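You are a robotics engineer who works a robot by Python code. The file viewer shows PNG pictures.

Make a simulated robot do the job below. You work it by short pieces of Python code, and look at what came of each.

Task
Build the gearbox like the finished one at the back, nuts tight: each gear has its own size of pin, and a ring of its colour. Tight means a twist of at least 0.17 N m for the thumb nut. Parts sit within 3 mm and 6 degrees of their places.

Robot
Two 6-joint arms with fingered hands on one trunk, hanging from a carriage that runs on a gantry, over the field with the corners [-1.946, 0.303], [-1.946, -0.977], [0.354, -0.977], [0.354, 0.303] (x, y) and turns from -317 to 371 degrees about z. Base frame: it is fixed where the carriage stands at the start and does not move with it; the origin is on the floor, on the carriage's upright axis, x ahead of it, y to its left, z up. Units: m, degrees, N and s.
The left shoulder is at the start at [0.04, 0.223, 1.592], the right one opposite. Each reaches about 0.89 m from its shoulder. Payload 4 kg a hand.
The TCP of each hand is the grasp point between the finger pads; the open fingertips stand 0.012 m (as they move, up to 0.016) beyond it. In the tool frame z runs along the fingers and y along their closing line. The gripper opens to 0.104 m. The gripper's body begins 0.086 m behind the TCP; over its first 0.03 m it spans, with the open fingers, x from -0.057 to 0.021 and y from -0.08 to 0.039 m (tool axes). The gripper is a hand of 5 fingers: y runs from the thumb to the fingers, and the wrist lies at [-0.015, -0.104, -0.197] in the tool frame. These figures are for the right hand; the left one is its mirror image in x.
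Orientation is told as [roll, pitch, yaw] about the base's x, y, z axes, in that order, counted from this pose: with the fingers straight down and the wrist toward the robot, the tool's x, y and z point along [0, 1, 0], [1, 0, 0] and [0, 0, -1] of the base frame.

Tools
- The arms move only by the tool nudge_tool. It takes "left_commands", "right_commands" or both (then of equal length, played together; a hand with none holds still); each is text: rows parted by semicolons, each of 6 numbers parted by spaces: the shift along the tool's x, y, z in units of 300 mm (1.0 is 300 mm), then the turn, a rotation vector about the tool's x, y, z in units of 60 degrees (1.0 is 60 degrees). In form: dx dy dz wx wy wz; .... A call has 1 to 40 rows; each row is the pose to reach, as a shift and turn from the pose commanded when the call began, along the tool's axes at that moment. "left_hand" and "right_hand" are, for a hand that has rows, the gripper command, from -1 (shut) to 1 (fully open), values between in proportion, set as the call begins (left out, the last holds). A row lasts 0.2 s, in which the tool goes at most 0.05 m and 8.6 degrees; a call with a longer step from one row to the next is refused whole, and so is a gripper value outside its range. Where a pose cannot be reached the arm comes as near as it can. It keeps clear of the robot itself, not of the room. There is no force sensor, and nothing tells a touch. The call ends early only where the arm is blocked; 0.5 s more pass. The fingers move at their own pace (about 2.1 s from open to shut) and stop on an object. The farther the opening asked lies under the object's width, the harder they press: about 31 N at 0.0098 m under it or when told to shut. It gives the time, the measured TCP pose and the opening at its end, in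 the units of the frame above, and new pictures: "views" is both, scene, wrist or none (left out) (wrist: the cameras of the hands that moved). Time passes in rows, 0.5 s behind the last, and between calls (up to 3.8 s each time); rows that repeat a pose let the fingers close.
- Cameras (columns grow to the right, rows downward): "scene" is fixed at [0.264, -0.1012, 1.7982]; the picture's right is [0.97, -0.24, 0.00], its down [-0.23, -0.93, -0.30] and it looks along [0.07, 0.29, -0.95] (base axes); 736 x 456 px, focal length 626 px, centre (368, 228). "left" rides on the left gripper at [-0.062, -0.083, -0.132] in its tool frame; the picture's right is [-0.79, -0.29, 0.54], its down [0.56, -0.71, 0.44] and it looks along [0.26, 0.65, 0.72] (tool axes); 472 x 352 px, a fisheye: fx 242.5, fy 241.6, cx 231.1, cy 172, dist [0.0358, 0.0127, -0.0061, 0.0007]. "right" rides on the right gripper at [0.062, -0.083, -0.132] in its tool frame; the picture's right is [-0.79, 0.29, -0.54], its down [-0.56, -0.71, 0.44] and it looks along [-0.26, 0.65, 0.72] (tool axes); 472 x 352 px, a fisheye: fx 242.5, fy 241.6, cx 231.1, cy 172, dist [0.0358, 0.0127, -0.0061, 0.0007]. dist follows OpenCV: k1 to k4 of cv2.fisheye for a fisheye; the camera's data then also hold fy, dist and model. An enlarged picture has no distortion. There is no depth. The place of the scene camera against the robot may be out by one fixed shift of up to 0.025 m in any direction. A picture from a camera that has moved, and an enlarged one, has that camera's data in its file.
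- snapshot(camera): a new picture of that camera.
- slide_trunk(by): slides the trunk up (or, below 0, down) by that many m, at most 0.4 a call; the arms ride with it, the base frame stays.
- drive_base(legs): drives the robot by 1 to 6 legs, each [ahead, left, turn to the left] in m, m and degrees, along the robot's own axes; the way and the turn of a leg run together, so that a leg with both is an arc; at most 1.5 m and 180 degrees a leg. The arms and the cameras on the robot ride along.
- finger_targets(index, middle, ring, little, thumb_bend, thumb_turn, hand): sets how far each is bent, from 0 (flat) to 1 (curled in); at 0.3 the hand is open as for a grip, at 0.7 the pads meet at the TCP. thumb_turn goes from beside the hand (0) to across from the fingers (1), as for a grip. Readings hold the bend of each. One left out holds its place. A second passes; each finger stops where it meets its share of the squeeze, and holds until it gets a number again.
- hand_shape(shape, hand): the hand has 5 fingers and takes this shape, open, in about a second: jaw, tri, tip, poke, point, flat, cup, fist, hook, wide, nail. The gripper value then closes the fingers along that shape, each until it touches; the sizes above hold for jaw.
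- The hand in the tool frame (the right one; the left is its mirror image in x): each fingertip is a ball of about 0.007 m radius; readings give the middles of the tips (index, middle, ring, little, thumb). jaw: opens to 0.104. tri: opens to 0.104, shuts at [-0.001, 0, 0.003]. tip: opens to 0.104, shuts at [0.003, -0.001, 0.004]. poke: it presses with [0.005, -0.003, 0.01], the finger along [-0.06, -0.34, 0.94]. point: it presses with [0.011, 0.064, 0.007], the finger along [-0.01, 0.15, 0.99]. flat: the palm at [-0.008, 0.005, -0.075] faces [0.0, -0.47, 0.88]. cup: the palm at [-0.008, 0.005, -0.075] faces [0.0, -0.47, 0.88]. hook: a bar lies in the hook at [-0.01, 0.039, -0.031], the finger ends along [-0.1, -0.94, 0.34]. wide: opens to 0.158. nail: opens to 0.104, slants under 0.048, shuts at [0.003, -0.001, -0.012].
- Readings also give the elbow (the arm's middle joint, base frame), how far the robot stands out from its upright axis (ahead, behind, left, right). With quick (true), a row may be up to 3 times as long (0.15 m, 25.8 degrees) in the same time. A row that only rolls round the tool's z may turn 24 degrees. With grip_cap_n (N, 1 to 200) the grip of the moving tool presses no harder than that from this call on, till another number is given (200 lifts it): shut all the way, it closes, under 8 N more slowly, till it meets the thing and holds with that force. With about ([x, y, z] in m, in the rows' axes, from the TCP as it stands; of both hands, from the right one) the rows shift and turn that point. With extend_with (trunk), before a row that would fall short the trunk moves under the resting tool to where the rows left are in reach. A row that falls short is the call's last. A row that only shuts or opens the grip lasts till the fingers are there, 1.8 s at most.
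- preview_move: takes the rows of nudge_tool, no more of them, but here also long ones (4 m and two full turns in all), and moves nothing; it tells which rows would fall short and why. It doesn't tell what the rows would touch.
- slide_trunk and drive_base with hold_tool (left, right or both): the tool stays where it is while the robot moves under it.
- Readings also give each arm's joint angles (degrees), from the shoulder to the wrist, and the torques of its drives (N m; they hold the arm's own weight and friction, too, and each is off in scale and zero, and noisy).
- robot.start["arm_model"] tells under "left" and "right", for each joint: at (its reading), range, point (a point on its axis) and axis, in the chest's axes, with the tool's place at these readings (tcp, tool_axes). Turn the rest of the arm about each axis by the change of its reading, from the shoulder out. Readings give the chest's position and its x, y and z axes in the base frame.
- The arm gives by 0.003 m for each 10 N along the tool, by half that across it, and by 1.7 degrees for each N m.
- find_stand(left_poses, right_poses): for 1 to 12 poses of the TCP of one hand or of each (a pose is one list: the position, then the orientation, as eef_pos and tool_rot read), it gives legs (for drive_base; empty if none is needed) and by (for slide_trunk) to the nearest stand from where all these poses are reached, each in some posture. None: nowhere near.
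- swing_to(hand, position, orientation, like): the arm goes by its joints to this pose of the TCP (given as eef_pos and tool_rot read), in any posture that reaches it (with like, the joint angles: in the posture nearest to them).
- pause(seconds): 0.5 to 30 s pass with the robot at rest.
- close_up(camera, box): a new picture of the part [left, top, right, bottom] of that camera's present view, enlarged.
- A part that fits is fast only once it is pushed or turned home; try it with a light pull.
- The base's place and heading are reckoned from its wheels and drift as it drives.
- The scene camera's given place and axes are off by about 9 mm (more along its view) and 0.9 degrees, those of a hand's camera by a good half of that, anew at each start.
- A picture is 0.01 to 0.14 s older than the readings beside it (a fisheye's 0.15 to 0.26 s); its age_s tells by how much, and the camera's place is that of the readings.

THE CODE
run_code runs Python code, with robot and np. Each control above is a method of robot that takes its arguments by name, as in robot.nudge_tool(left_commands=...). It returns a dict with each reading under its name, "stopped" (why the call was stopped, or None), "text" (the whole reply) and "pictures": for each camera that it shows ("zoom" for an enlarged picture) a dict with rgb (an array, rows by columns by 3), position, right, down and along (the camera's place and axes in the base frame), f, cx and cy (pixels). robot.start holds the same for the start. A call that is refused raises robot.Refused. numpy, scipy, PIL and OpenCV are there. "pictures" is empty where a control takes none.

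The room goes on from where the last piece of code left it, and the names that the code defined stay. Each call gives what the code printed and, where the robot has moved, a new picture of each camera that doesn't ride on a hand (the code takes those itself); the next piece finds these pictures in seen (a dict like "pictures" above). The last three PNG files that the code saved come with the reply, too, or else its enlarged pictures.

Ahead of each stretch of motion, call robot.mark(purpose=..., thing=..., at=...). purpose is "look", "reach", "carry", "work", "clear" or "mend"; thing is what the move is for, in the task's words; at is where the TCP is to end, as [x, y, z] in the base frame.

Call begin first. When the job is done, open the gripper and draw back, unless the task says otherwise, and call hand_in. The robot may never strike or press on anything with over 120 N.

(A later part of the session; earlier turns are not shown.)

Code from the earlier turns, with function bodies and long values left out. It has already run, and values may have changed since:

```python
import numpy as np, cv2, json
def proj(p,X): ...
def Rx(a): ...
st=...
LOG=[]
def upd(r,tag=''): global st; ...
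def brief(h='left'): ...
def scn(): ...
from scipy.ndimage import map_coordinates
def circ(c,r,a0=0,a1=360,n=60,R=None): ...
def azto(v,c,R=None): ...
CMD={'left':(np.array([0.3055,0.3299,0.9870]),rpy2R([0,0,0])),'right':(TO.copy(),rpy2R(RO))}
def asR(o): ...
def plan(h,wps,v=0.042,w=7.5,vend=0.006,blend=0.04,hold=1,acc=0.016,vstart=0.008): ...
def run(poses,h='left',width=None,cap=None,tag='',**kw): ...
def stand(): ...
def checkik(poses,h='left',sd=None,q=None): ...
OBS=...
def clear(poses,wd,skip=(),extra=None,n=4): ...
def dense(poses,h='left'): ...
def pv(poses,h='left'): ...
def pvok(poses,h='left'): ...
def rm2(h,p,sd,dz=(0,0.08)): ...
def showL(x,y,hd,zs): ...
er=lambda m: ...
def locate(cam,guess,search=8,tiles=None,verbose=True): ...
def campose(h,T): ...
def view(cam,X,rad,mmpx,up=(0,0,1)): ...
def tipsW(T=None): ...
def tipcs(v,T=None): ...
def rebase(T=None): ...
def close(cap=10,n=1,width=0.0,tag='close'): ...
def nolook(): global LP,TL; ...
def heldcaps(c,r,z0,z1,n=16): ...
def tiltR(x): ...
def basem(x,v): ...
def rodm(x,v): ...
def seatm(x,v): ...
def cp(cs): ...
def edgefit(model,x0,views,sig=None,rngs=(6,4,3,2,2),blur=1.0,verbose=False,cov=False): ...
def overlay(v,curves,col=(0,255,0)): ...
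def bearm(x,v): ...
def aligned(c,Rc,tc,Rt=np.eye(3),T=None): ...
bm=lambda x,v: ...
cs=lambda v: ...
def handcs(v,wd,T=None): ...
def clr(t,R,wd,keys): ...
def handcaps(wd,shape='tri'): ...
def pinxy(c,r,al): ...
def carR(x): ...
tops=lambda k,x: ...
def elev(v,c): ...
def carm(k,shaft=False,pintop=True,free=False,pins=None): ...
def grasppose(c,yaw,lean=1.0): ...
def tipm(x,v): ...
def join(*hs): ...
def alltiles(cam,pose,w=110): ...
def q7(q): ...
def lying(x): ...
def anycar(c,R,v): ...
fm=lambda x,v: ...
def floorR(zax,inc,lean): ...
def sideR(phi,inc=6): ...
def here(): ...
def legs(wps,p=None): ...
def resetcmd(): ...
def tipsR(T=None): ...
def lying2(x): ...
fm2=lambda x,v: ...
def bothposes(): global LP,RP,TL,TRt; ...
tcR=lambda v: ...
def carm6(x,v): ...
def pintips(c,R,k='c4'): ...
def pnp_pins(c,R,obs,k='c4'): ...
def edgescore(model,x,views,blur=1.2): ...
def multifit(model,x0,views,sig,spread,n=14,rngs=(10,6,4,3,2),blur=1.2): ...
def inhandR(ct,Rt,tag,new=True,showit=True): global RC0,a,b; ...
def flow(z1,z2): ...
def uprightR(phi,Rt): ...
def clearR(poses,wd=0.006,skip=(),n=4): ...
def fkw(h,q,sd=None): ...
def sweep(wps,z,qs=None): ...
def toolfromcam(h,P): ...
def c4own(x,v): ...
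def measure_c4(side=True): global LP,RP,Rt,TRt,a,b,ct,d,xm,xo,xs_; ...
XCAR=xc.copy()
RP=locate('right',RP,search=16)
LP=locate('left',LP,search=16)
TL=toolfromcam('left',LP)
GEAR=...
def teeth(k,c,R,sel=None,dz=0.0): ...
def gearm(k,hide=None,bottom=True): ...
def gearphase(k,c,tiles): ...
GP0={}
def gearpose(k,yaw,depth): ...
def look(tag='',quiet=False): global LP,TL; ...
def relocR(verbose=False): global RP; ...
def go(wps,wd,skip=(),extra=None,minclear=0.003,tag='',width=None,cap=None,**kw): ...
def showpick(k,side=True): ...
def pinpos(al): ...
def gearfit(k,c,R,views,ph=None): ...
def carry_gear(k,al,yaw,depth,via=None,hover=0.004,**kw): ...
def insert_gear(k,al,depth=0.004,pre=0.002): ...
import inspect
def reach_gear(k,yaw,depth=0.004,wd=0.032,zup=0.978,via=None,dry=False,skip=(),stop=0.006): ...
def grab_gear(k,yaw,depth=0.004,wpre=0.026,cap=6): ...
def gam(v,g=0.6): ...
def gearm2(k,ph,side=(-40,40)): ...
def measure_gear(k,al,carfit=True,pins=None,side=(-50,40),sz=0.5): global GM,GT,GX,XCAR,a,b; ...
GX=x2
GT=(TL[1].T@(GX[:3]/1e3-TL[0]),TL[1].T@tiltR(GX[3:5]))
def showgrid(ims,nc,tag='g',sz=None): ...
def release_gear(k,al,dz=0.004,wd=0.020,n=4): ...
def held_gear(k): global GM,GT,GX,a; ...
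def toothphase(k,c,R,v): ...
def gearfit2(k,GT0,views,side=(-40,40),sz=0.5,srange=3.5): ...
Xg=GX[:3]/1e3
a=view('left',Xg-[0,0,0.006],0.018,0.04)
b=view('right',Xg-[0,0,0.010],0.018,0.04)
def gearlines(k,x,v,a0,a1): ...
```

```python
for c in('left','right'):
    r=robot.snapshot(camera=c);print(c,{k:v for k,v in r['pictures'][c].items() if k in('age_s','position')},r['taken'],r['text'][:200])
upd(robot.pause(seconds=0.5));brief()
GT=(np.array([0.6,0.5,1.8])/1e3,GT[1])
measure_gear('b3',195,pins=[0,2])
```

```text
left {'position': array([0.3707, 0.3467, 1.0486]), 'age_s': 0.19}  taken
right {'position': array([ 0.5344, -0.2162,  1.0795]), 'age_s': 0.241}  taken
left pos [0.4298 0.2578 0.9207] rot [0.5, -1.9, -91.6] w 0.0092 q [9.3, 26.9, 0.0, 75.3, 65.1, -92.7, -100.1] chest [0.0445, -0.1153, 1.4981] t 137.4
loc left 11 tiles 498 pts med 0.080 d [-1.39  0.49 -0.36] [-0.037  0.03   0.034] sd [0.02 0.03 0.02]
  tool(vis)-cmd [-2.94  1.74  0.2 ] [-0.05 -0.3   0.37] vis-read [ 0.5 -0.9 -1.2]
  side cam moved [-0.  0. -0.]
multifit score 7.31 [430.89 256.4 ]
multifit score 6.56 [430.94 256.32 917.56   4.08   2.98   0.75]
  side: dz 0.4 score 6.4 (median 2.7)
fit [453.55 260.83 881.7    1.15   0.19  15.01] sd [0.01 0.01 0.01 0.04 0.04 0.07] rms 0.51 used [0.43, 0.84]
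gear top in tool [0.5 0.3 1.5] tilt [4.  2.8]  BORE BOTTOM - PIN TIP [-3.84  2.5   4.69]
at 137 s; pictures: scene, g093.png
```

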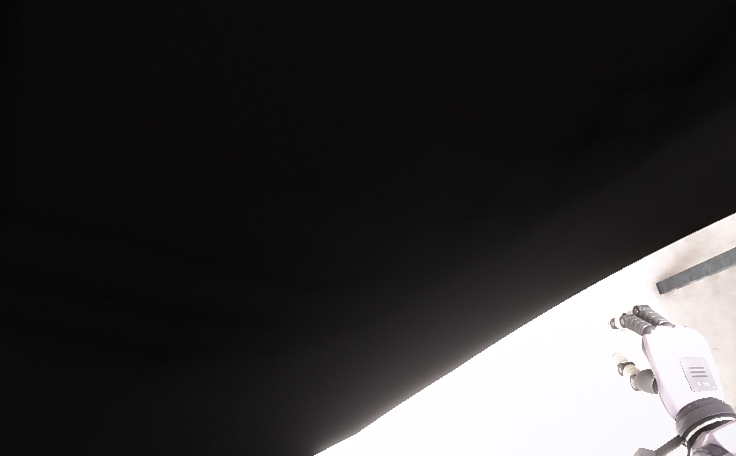

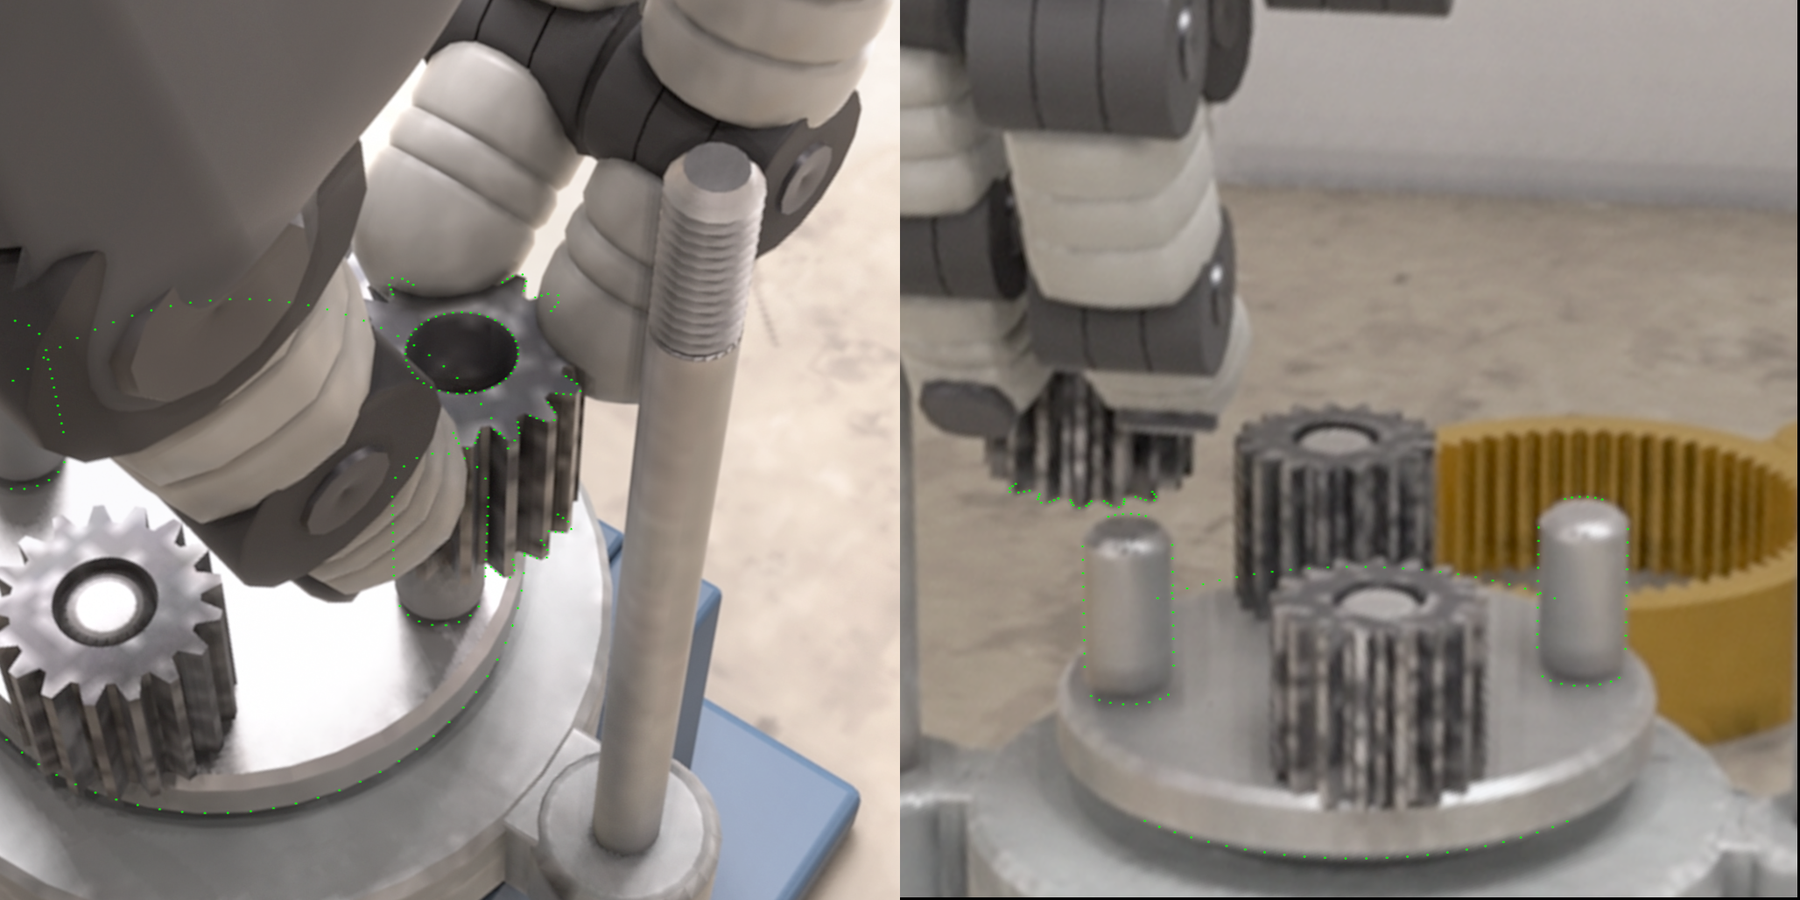

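```python
_look0=look
def look(tag='',quiet=False,settle=True):
    if settle and LOG[-1][0]!='pause': upd(robot.pause(seconds=0.5),'pause')
    _look0(tag,quiet)
def insert_gear(k,al,depth=0.004,pre=0.002):
    g=GEAR[k[0]];rebase();c=GX[:3]/1e3;R=tiltR(GX[3:5]);bot=c-R[:,2]*g['h']/1e3;p=pinpos(al)
    t1,R1_=aligned(bot,R,p+[0,0,pre]);t2=t1-[0,0,pre+depth]
    ps=[(t1+[0,0,0.0005],R1_),(t1,R1_)]+[(t1+(t2-t1)*u,R1_) for u in np.linspace(0,1,max(2,int(np.ceil((pre+depth)/0.003))+1))[1:]]
    o=clear(ps,0.01,skip=('stack','block','bearing'));assert o[0][1][0]>0.0
    run(ps,tag='insert '+k)
insert_gear('b3',195,depth=0.004)
measure_gear('b3',195,pins=[0,2])
```

```text
clear: g105 4.8(thumb), gb285 5.4(middle), rodR 12.2(little), rodL 14.0(index)
insert b3 rows 4 cmd [0.4333 0.2557 0.9108] [  3.3  -5.9 -91.8] read-cmd [0.3 2.  1.4] [-0.26  0.27 -0.08] w 0.0098 chest z 1.4981 t 138.6
loc left 11 tiles 456 pts med 0.077 d [ 0.32 -0.74  0.21] [-0.001  0.122  0.037] sd [0.02 0.03 0.02]
  tool(vis)-cmd [0.89 0.25 1.1 ] [-0.17  0.39 -0.07] vis-read [ 0.3 -1.8 -0.5]
  side cam moved [ 0.1 -0.   0. ]
multifit score 6.07 [434.82 255.3 ]
multifit score 6.66 [434.78 255.41 910.17   2.73   4.59   1.12]
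  side: dz -0.3 score 5.2 (median 2.8)
fit [453.52 260.87 881.66   0.91   0.5   16.27] sd [0.01 0.01 0.01 0.03 0.04 0.07] rms 0.55 used [0.47, 0.84]
gear top in tool [0.7 0.5 2.2] tilt [2.7 4.6]  BORE BOTTOM - PIN TIP [-0.3   1.02 -3.53]
at 139 s; pictures: scene, g094.png
```

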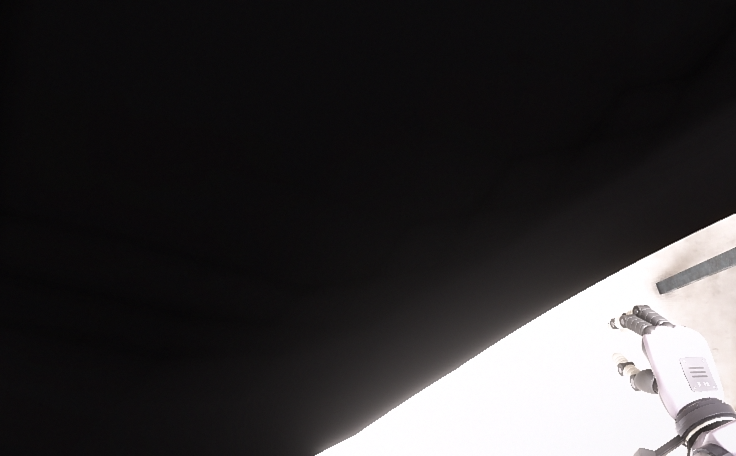

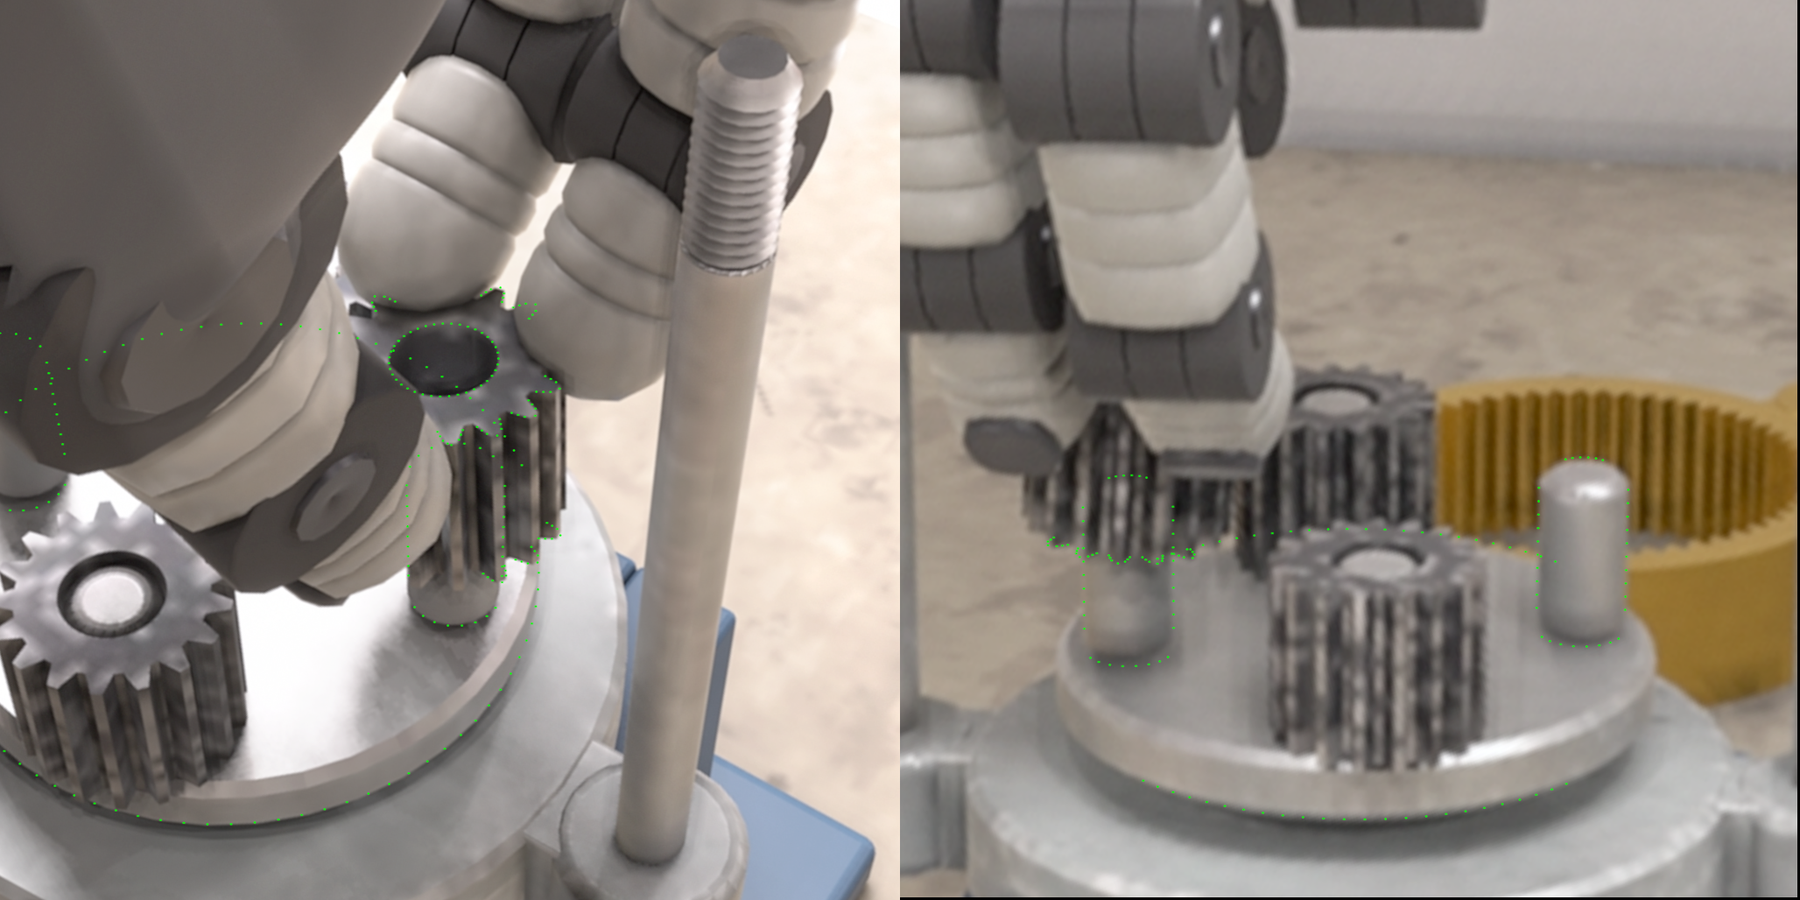

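```python
XCAR[3:6]=[0.3,0,14.7]
release_gear('b3',195,dz=0.0005,wd=0.019)
```

```text
release rows 4 cmd [0.4333 0.2557 0.9103] [  3.3  -5.9 -91.8] read-cmd [0.4 2.1 2. ] [-0.26  0.27 -0.08] w 0.02 chest z 1.4981 t 140.8
at 141 s; pictures: scene, g095.png
```

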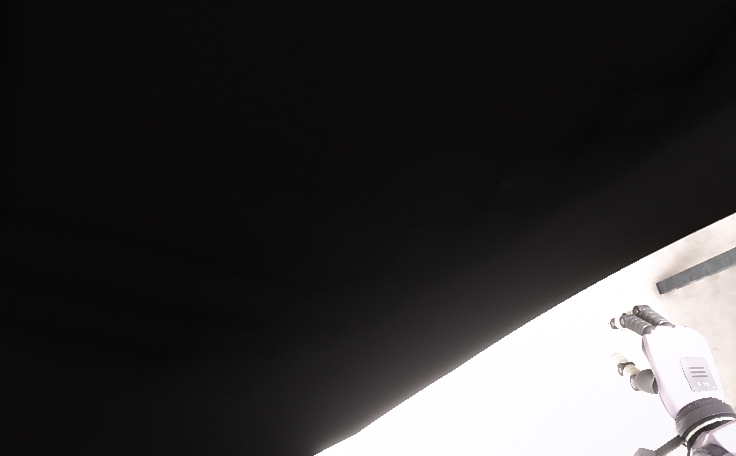

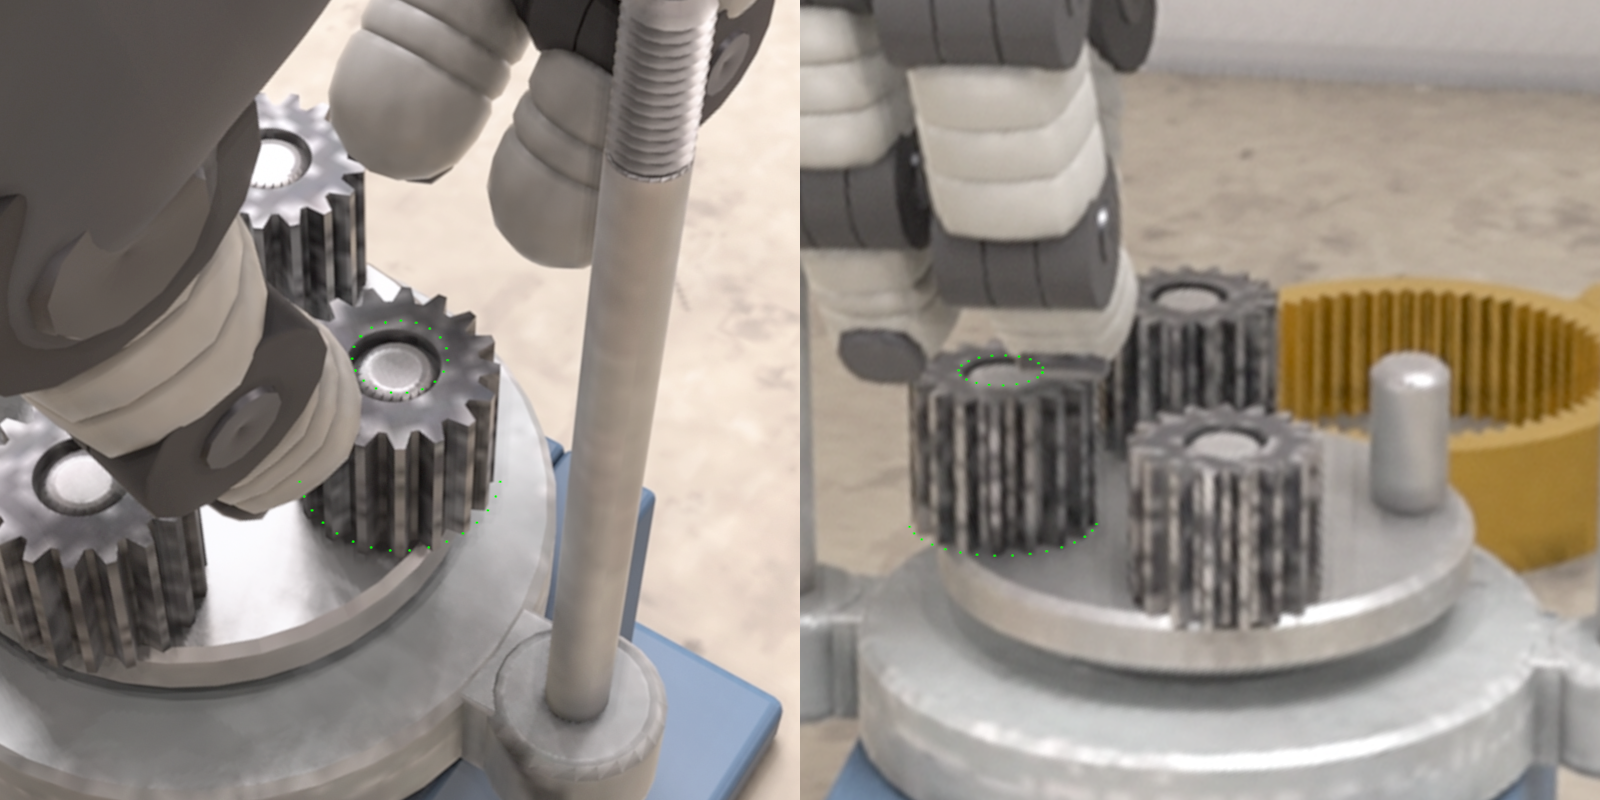

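```python
OBS['gb105']=OBS.pop('g105')
for yaw in(50,60,70,75,80,90,100):
    g,R=gearpose('b1',yaw,0.005);p=pinpos(15);t,R2=grasppose(p+[0,0,0.016-0.005-0.003],yaw,-2.0)
    print(yaw,'pick',{k:round(clr(g,R,0.03,[k])*1e3,1) for k in('rodL','earL','stack','block','plate0','y1','w1')},'place',{k:round(min(clr(t,R2,w,[k]) for w in(0.01,0.02))*1e3,1) for k in('rodL','rodR','gb105','gb285')})
```

```text
50 pick {'rodL': np.float64(14.0), 'earL': np.float64(8.3), 'stack': np.float64(25.0), 'block': np.float64(14.2), 'plate0': np.float64(5.9), 'y1': np.float64(35.6), 'w1': np.float64(20.3)} place {'rodL': np.float64(27.9), 'rodR': np.float64(3.1), 'gb105': np.float64(11.1), 'gb285': np.float64(0.4)}
60 pick {'rodL': np.float64(20.3), 'earL': np.float64(14.6), 'stack': np.float64(27.0), 'block': np.float64(16.2), 'plate0': np.float64(8.1), 'y1': np.float64(36.5), 'w1': np.float64(16.9)} place {'rodL': np.float64(22.4), 'rodR': np.float64(6.0), 'gb105': np.float64(8.7), 'gb285': np.float64(0.3)}
70 pick {'rodL': np.float64(21.3), 'earL': np.float64(15.6), 'stack': np.float64(29.7), 'block': np.float64(18.8), 'plate0': np.float64(11.1), 'y1': np.float64(32.2), 'w1': np.float64(14.5)} place {'rodL': np.float64(17.5), 'rodR': np.float64(8.5), 'gb105': np.float64(6.5), 'gb285': np.float64(0.6)}
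75 pick {'rodL': np.float64(22.4), 'earL': np.float64(16.7), 'stack': np.float64(31.4), 'block': np.float64(20.6), 'plate0': np.float64(12.9), 'y1': np.float64(30.1), 'w1': np.float64(13.9)} place {'rodL': np.float64(15.3), 'rodR': np.float64(9.7), 'gb105': np.float64(5.4), 'gb285': np.float64(0.9)}
80 pick {'rodL': np.float64(23.9), 'earL': np.float64(18.2), 'stack': np.float64(33.2), 'block': np.float64(22.4), 'plate0': np.float64(14.7), 'y1': np.float64(28.0), 'w1': np.float64(13.8)} place {'rodL': np.float64(13.5), 'rodR': np.float64(10.9), 'gb105': np.float64(4.5), 'gb285': np.float64(1.5)}
90 pick {'rodL': np.float64(27.3), 'earL': np.float64(21.7), 'stack': np.float64(36.8), 'block': np.float64(26.6), 'plate0': np.float64(18.6), 'y1': np.float64(23.7), 'w1': np.float64(14.6)} place {'rodL': np.float64(10.7), 'rodR': np.float64(13.3), 'gb105': np.float64(3.0), 'gb285': np.float64(3.2)}
100 pick {'rodL': np.float64(30.0), 'earL': np.float64(25.5), 'stack': np.float64(41.0), 'block': np.float64(31.3), 'plate0': np.float64(22.6), 'y1': np.float64(19.1), 'w1': np.float64(17.0)} place {'rodL': np.float64(9.0), 'rodR': np.float64(11.3), 'gb105': np.float64(1.6), 'gb285': np.float64(5.6)}
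at 141 s; pictures: none, as the robot has not moved
```

```python
k='b1';yaw=80;g,Rg=gearpose(k,yaw,0.0045);p0,R0=CMD['left']
w=[(np.r_[p0[:2],0.99],asR(-88)),([0.375,0.225,0.985],asR(0)),(np.r_[g[:2],0.95],Rg),(g+[0,0,0.006],Rg)]
ps=plan('left',w,blend=[0.02,0.03,0.03],w=8.4,hold=0);checkik(ps);clear(dense(ps),0.03,skip=(k,'gb195'),n=6);print(len(ps),pv(ps[:40]))
```

```text
ik: err 0.0000 margin 14.3 maxstep 10.5 min|j6| 54 end [-10.  -5.  70. -51. -62. 103.]
clear: gb105 4.7(thumb), gb285 10.0(middle), rodR 13.4(little), plate0 16.4(index), w1 18.1(middle), earL 18.2(index)
28 every row is in reach
at 141 s; pictures: scene
```

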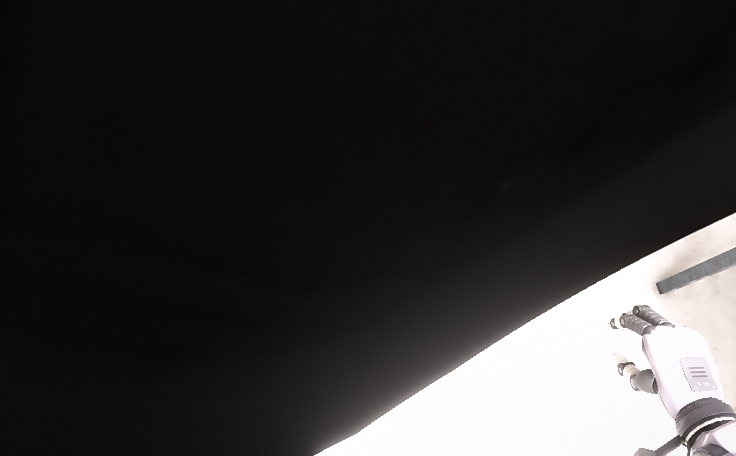

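```python
robot.mark(purpose='reach',thing='black gear',at=list(g))
go(w,0.03,skip=(k,'gb195'),width=0.030,tag='reach b1',blend=[0.02,0.03,0.03],w=8.4,hold=0)
look('b1 pre');showpick('b1')
```

```text
ik: err 0.0000 margin 14.3 maxstep 10.5 min|j6| 54 end [-10.  -5.  70. -51. -62. 103.]
clear: gb105 4.7(thumb), gb285 10.0(middle), rodR 13.4(little), plate0 16.4(index)
!!! off [0.0024 0.0041 0.0016] [-0.0634  0.2143 -0.1932]
time: 146.9
left_eef_pos: [0.3639, 0.2243, 0.8234]
left_tool_rot: [0.2, -1.9, 79.8]
left_gripper_width: 0.027
left_shape: tri
left_bend: [0.58, 0.58, 0.95, 0.96, 0.6, 1.0]
left_fingertips: [[-0.0076, 0.0214, 0.0036], [0.0106, 0.022, 0.004], [0.0258, -0.0074, -0.0562], [0.0423, -0.009, -0.0621], [0.0001, -0.0229, 0.0033]]
left_joint angles: [-9.8, -4.8, 0.0, 70.6, -50.0, -61.9, 102.3]
left_joint torques: [4.56, -0.63, -0.02, 6.54, -1.24, -0.17, 0.0]
left_elbow: [0.052, 0.0768, 1.1549]
right_eef_pos: [0.5985, -0.1068, 0.9709]
right_tool_rot: [10.1, -18.0, 76.5]
right_gripper_width: 0.0239
right_shape: tri
right_bend: [0.61, 0.61, 0.95, 0.96, 0.6, 1.0]
right_fingertips: [[0.0069, 0.0191, 0.0033], [-0.0096, 0.0197, 0.0045], [-0.0262, -0.0077, -0.0549], [-0.0417, -0.0088, -0.0628], [-0.0002, -0.0203, 0.0024]]
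right_joint angles: [36.0, -8.8, 0.0, 46.5, 49.2, -76.8, -78.1]
right_joint torques: [19.89, -2.02, 0.57, 7.22, 0.44, -0.03, 0.1]
right_elbow: [0.3144, -0.2814, 1.2445]
left joints allow a turn about the tool's z of: [240.0, -90.0]
trunk travel left (down, up): [-0.671, 0.129]
robot x, y, heading: [0.0468, -0.1159, 1.4]
stands out: [0.628, 0.094, 0.394, 0.286]
chest position: [0.0444, -0.1152, 1.4981]
chest axes: [[0.9997, 0.0235, 0.0], [-0.0235, 0.9997, 0.0001], [0.0, -0.0001, 1.0]]
Traceback (most recent call last):
  File "code121", line 2, in <module>
    go(w,0.03,skip=(k,'gb195'),width=0.030,tag='reach b1',blend=[0.02,0.03,0.03],w=8.4,hold=0)
    ~~^^^^^^^^^^^^^^^^^^^^^^^^^^^^^^^^^^^^^^^^^^^^^^^^^^^^^^^^^^^^^^^^^^^^^^^^^^^^^^^^^^^^^^^^
  File "code89", line 16, in go
    return run(ps,width=width,cap=cap,tag=tag)
  File "code28", line 40, in run
    if r['stopped'] or np.linalg.norm(e)>0.005 or np.linalg.norm(ea)>1.5: print('!!! off',e,ea);print(r['text']);raise RuntimeError('move fell short')
                                                                                                                 ^^^^^^^^^^^^^^^^^^^^^^^^^^^^^^^^^^^^^
RuntimeError: move fell short
at 147 s; pictures: scene
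```

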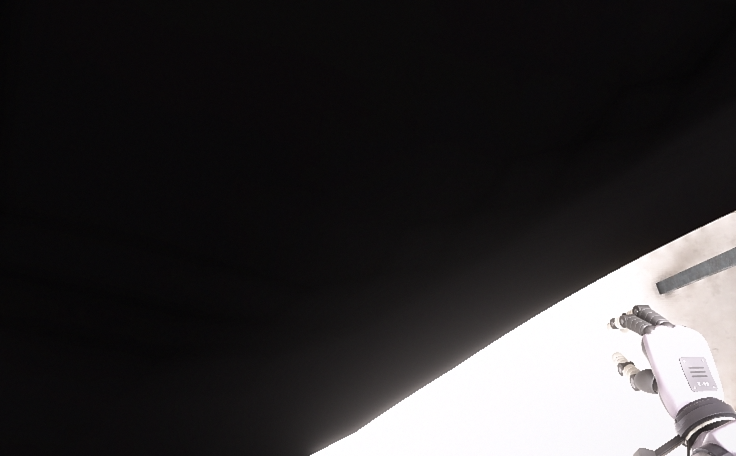

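```python
src=inspect.getsource(run).replace('np.linalg.norm(e)>0.005','np.linalg.norm(e)>0.0075');exec(src)
look('b1 pre');showpick('b1')
```

```text
loc left 13 tiles 412 pts med 0.100 d [-0.47  1.05  0.11] [ 0.004 -0.005 -0.076] sd [0.01 0.01 0.02]
  tool(vis)-cmd [0.1  3.07 0.67] [-0.05  0.16 -0.3 ] vis-read [-2.5 -0.1 -0.9]
at 147 s; pictures: scene, g096.png
```

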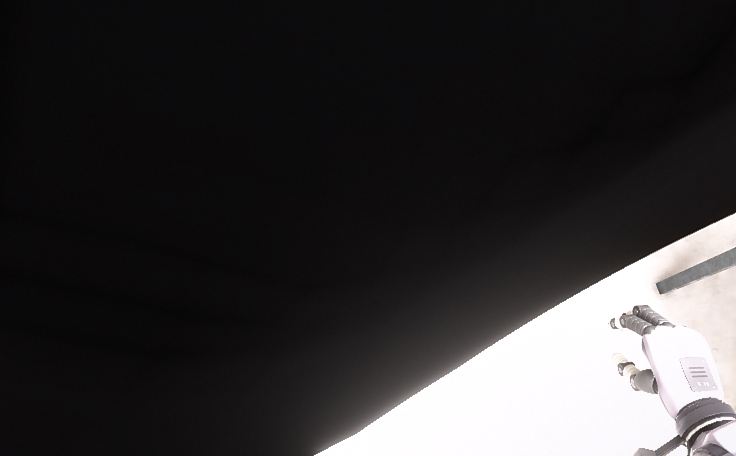

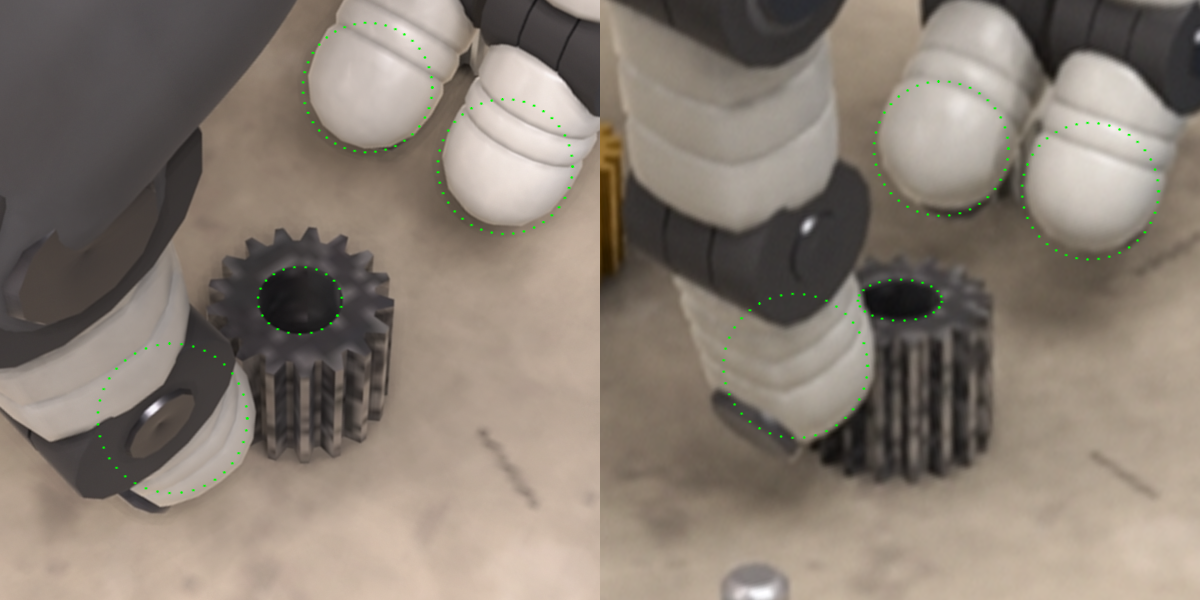

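```python
grab_gear('b1',80,depth=0.005,wpre=0.024)
_lk=look
def held_gear(k):
    global GT,GX,GM,a
    look(k+' held',settle=False);c=GP0[k][:3]/1e3;a=view('left',c-[0,0,0.005],0.022,0.06)
    GX,GM=gearfit2(k[0],(TL[1].T@(c-TL[0]),TL[1].T),[a],side=None,sz=0.1)
    GT=(TL[1].T@(GX[:3]/1e3-TL[0]),TL[1].T@tiltR(GX[3:5]));print('gear top in tool',(GT[0]*1e3).round(1),'tilt',GX[3:5].round(1))
    showgrid([gam(overlay(a,GM(GX,a)),0.75)],1)
held_gear('b1')
assert 0.005<st['left_gripper_width']<0.013 and GT[0][2]<0.0018
g=GEAR['b'];p=pinpos(15);t=p+[0,0,0.004+0.016]-asR(80)@Rx(-2.0)@GT[0];R=asR(80)@Rx(-2.0);p0=CMD['left'][0]
w=[(np.r_[p0[:2]+[-0.003,0],0.992],R),(np.r_[t[:2],0.992],R),(t,R)]
robot.mark(purpose='carry',thing='black gear',at=list(t-[0,0,0.008]))
go(w,0.008,extra=heldcaps([0.001,0.001,0],0.0095,-0.001,0.016),skip=('stack','block','bearing'),tag='carry b1',v=0.036,blend=[0.03,0.022],hold=0)
measure_gear('b1',15,pins=[0])
```

```text
down rows 1 cmd [0.3615 0.2202 0.8153] [ 0. -2. 80.] read-cmd [1.3 0.1 2. ] [-0.16  0.23  0.11] w 0.0248 chest z 1.4981 t 148.1
close rows 4 cmd [0.3615 0.2202 0.8153] [ 0. -2. 80.] read-cmd [1.3 0.3 2.2] [-0.16  0.23  0.11] w 0.0068 chest z 1.4981 t 149.8
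  tips [-0.0069, 0.0129, 0.0056] [0.0107, 0.0113, 0.0035] [0.0006, -0.0127, 0.003]
loc left 13 tiles 424 pts med 0.105 d [-0.48 -0.01 -0.27] [0.028 0.019 0.088] sd [0.01 0.01 0.02]
  tool(vis)-cmd [-0.23  0.68  0.59] [-0.06  0.15  0.21] vis-read [-1.6  0.4 -1.7]
multifit score 7.76 [361.3  222.54]
multifit score 6.34 [361.34 222.5  816.49  -0.5    1.34   4.11]
gear top in tool [ 0.2  1.6 -0.6] tilt [-0.5  1.3]
ik: err 0.0000 margin 13.7 maxstep 8.0 min|j6| 63 end [  4.  -1.  75. -41. -75.  88.]
clear: gb285 9.3(thumb), rodR 9.5(index), gb105 10.2(held), rodL 14.5(little)
carry b1 rows 13 cmd [0.4733 0.2644 0.9167] [ 0. -2. 80.] read-cmd [-0.2 -0.2  1.1] [-0.16  0.23  0.11] w 0.0065 chest z 1.4981 t 152.9
loc left 12 tiles 646 pts med 0.076 d [-0.76 -0.2  -0.62] [-0.057 -0.065  0.051] sd [0.02 0.02 0.02]
  tool(vis)-cmd [-1.02  0.02 -0.48] [-0.13  0.09  0.19] vis-read [-0.7  0.3 -1.7]
  side cam moved [0. 0. 0.]
multifit score 7.29 [472.56 265.76]
multifit score 5.48 [472.52 265.84 916.81   0.56   2.97   6.53]
  side: dz 0.2 score 3.8 (median 2.8)
fit [453.53 260.67 881.86   0.87   0.18  15.54] sd [0.01 0.02 0.02 0.03 0.05 0.09] rms 0.52 used [0.56, 0.88]
gear top in tool [-0.2  1.3 -0.7] tilt [0.6 2.8]  BORE BOTTOM - PIN TIP [-1.5  -0.1   3.48]
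at 153 s; pictures: scene, g097.png, g098.png
```

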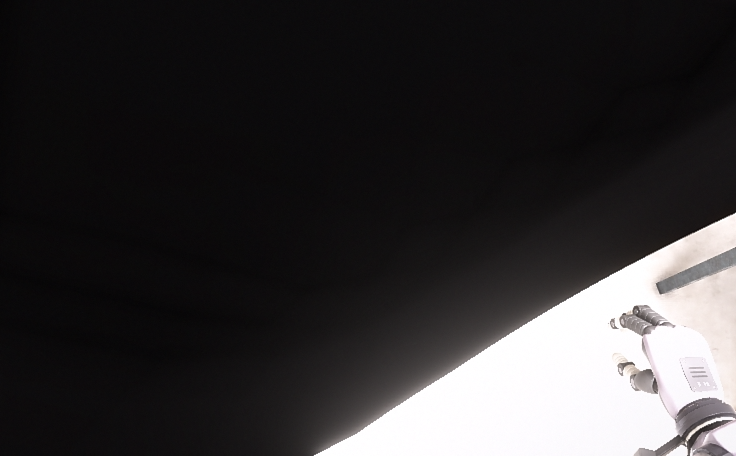

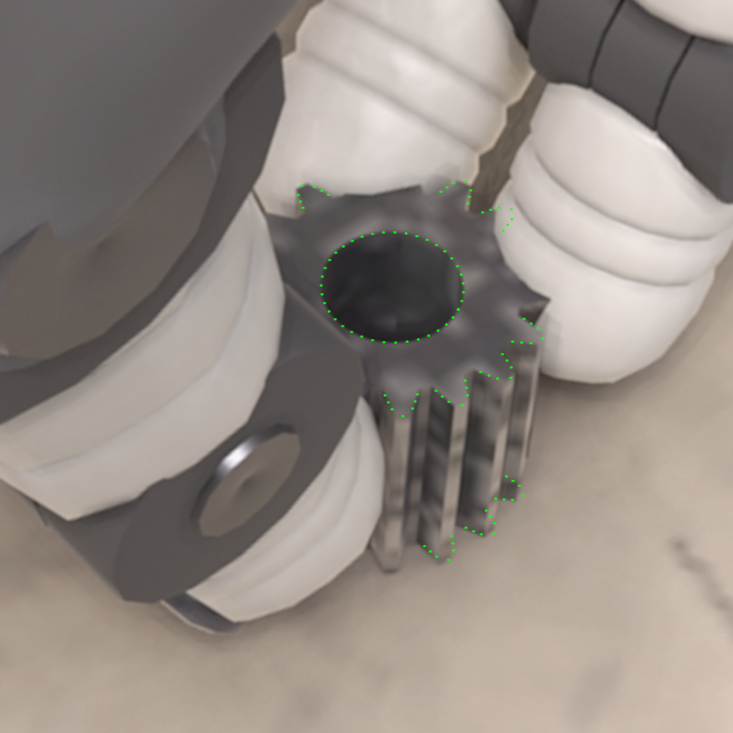

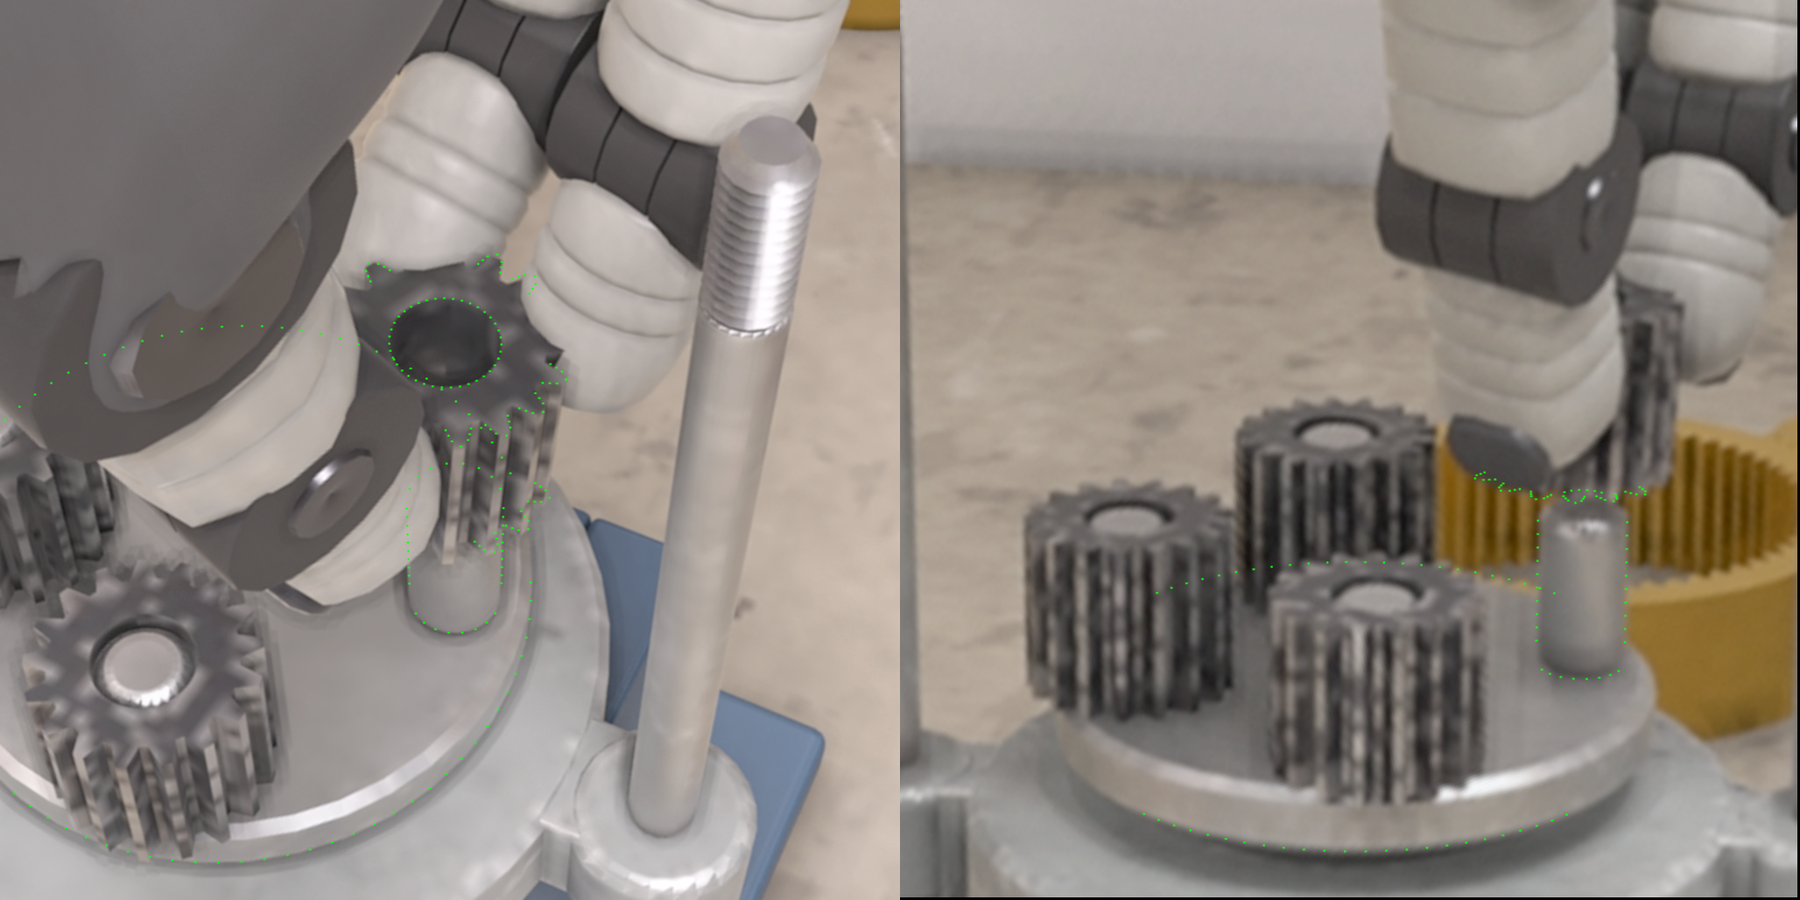

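```python
insert_gear('b1',15,depth=0.0035,pre=0.0015)
measure_gear('b1',15,pins=[0],side=(0,60))
```

```text
clear: gb285 2.8(thumb), gb105 3.7(middle), rodL 9.5(little), rodR 10.3(index)
insert b1 rows 4 cmd [0.473  0.2647 0.9093] [-2.8 -1.8 80.3] read-cmd [ 1.9 -0.1  2.5] [-0.06  0.09  0.03] w 0.0077 chest z 1.4981 t 154.5
loc left 12 tiles 623 pts med 0.076 d [-0.08 -0.15 -0.1 ] [-0.046 -0.091  0.016] sd [0.02 0.02 0.02]
  tool(vis)-cmd [0.61 0.28 0.86] [-0.14 -0.01  0.03] vis-read [-1.1  0.2 -1.7]
  side cam moved [-0.1 -0.  -0.1]
multifit score 6.84 [473.56 266.4 ]
multifit score 5.50 [473.53 266.45 910.84   0.65  -1.38   6.32]
  side: dz 0.5 score 3.7 (median 2.6)
fit [453.6  260.6  881.94   1.2    0.37  15.56] sd [0.01 0.02 0.02 0.03 0.06 0.09] rms 0.50 used [0.5, 0.77]
gear top in tool [ 0.1  1.2 -1.2] tilt [ 0.7 -1.4]  BORE BOTTOM - PIN TIP [ 0.61  0.54 -2.29]
at 155 s; pictures: scene, g099.png
```

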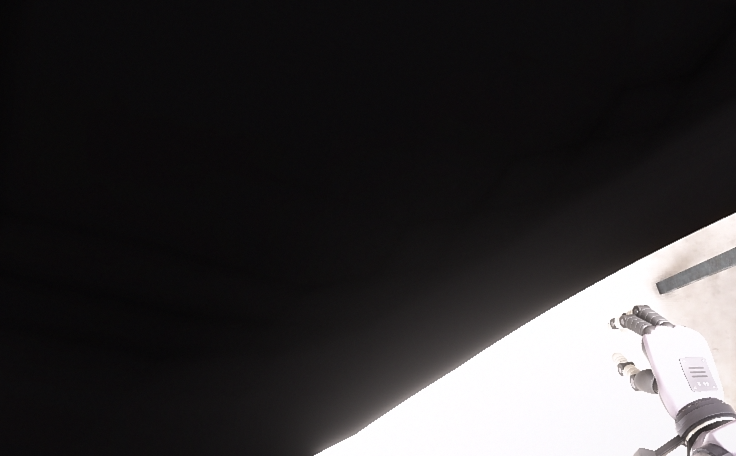

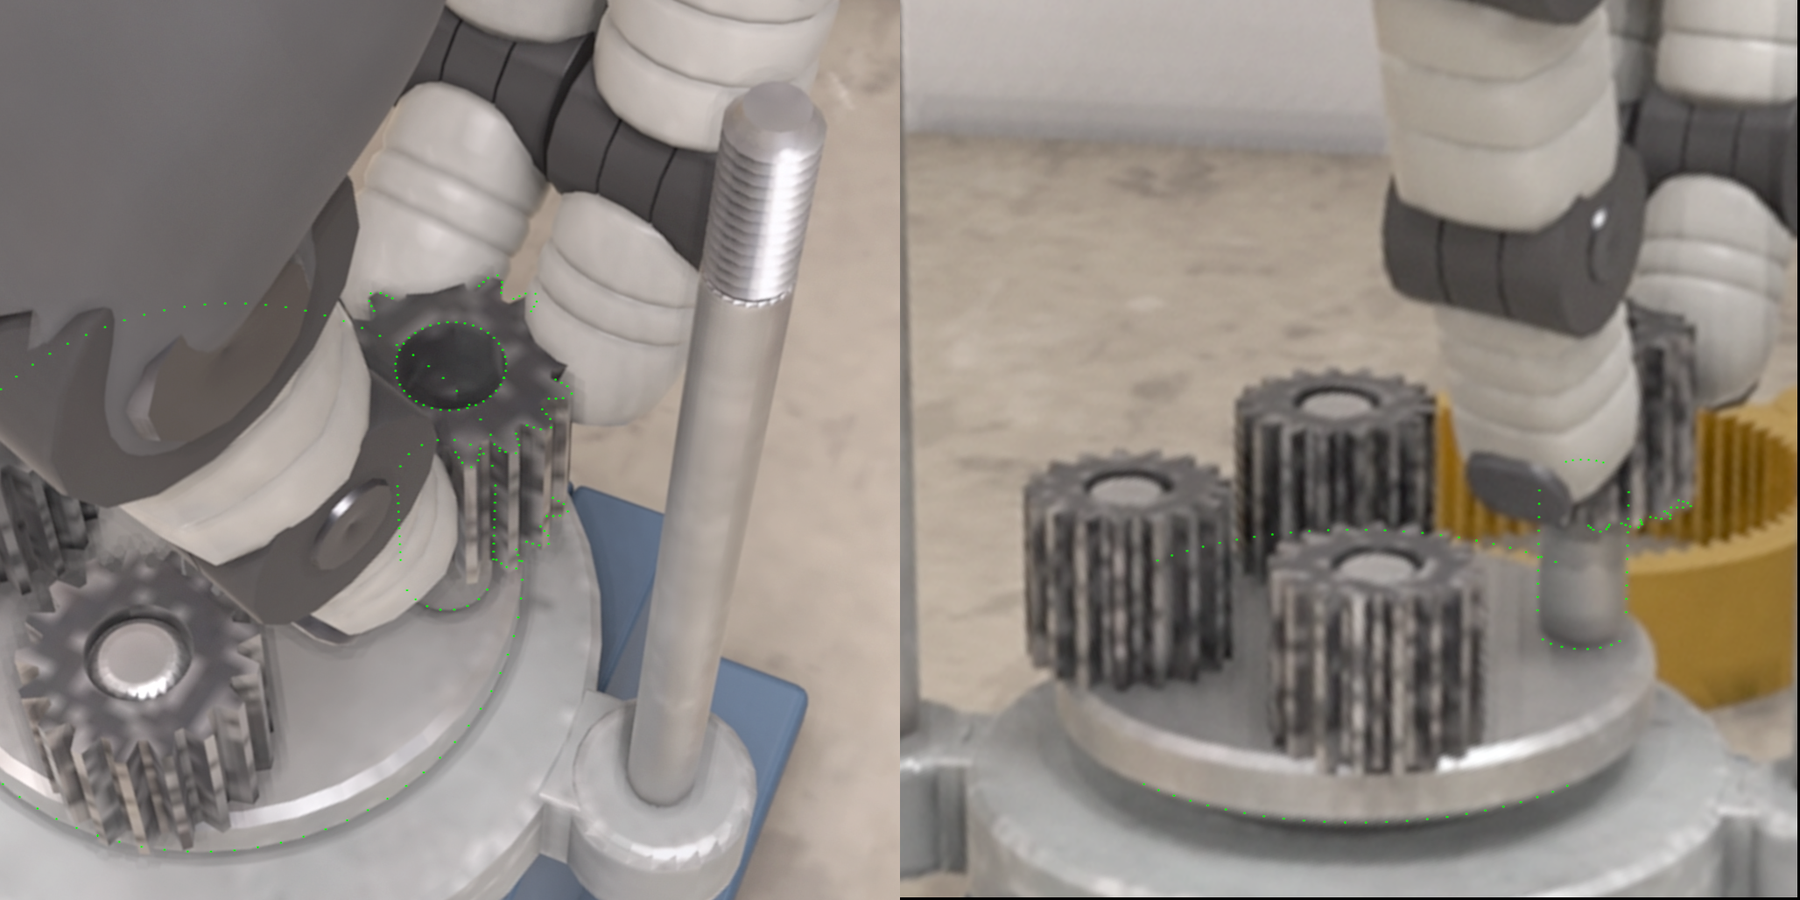

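```python
XCAR[3:6]=[0.3,0,15.3]
release_gear('b1',15,dz=0.0015,wd=0.018)
```

```text
release rows 4 cmd [0.473  0.2647 0.9078] [-2.8 -1.8 80.3] read-cmd [ 2.5 -1.3  2.8] [-0.06  0.09  0.03] w 0.0151 chest z 1.4981 t 156.8
at 157 s; pictures: scene, g100.png
```

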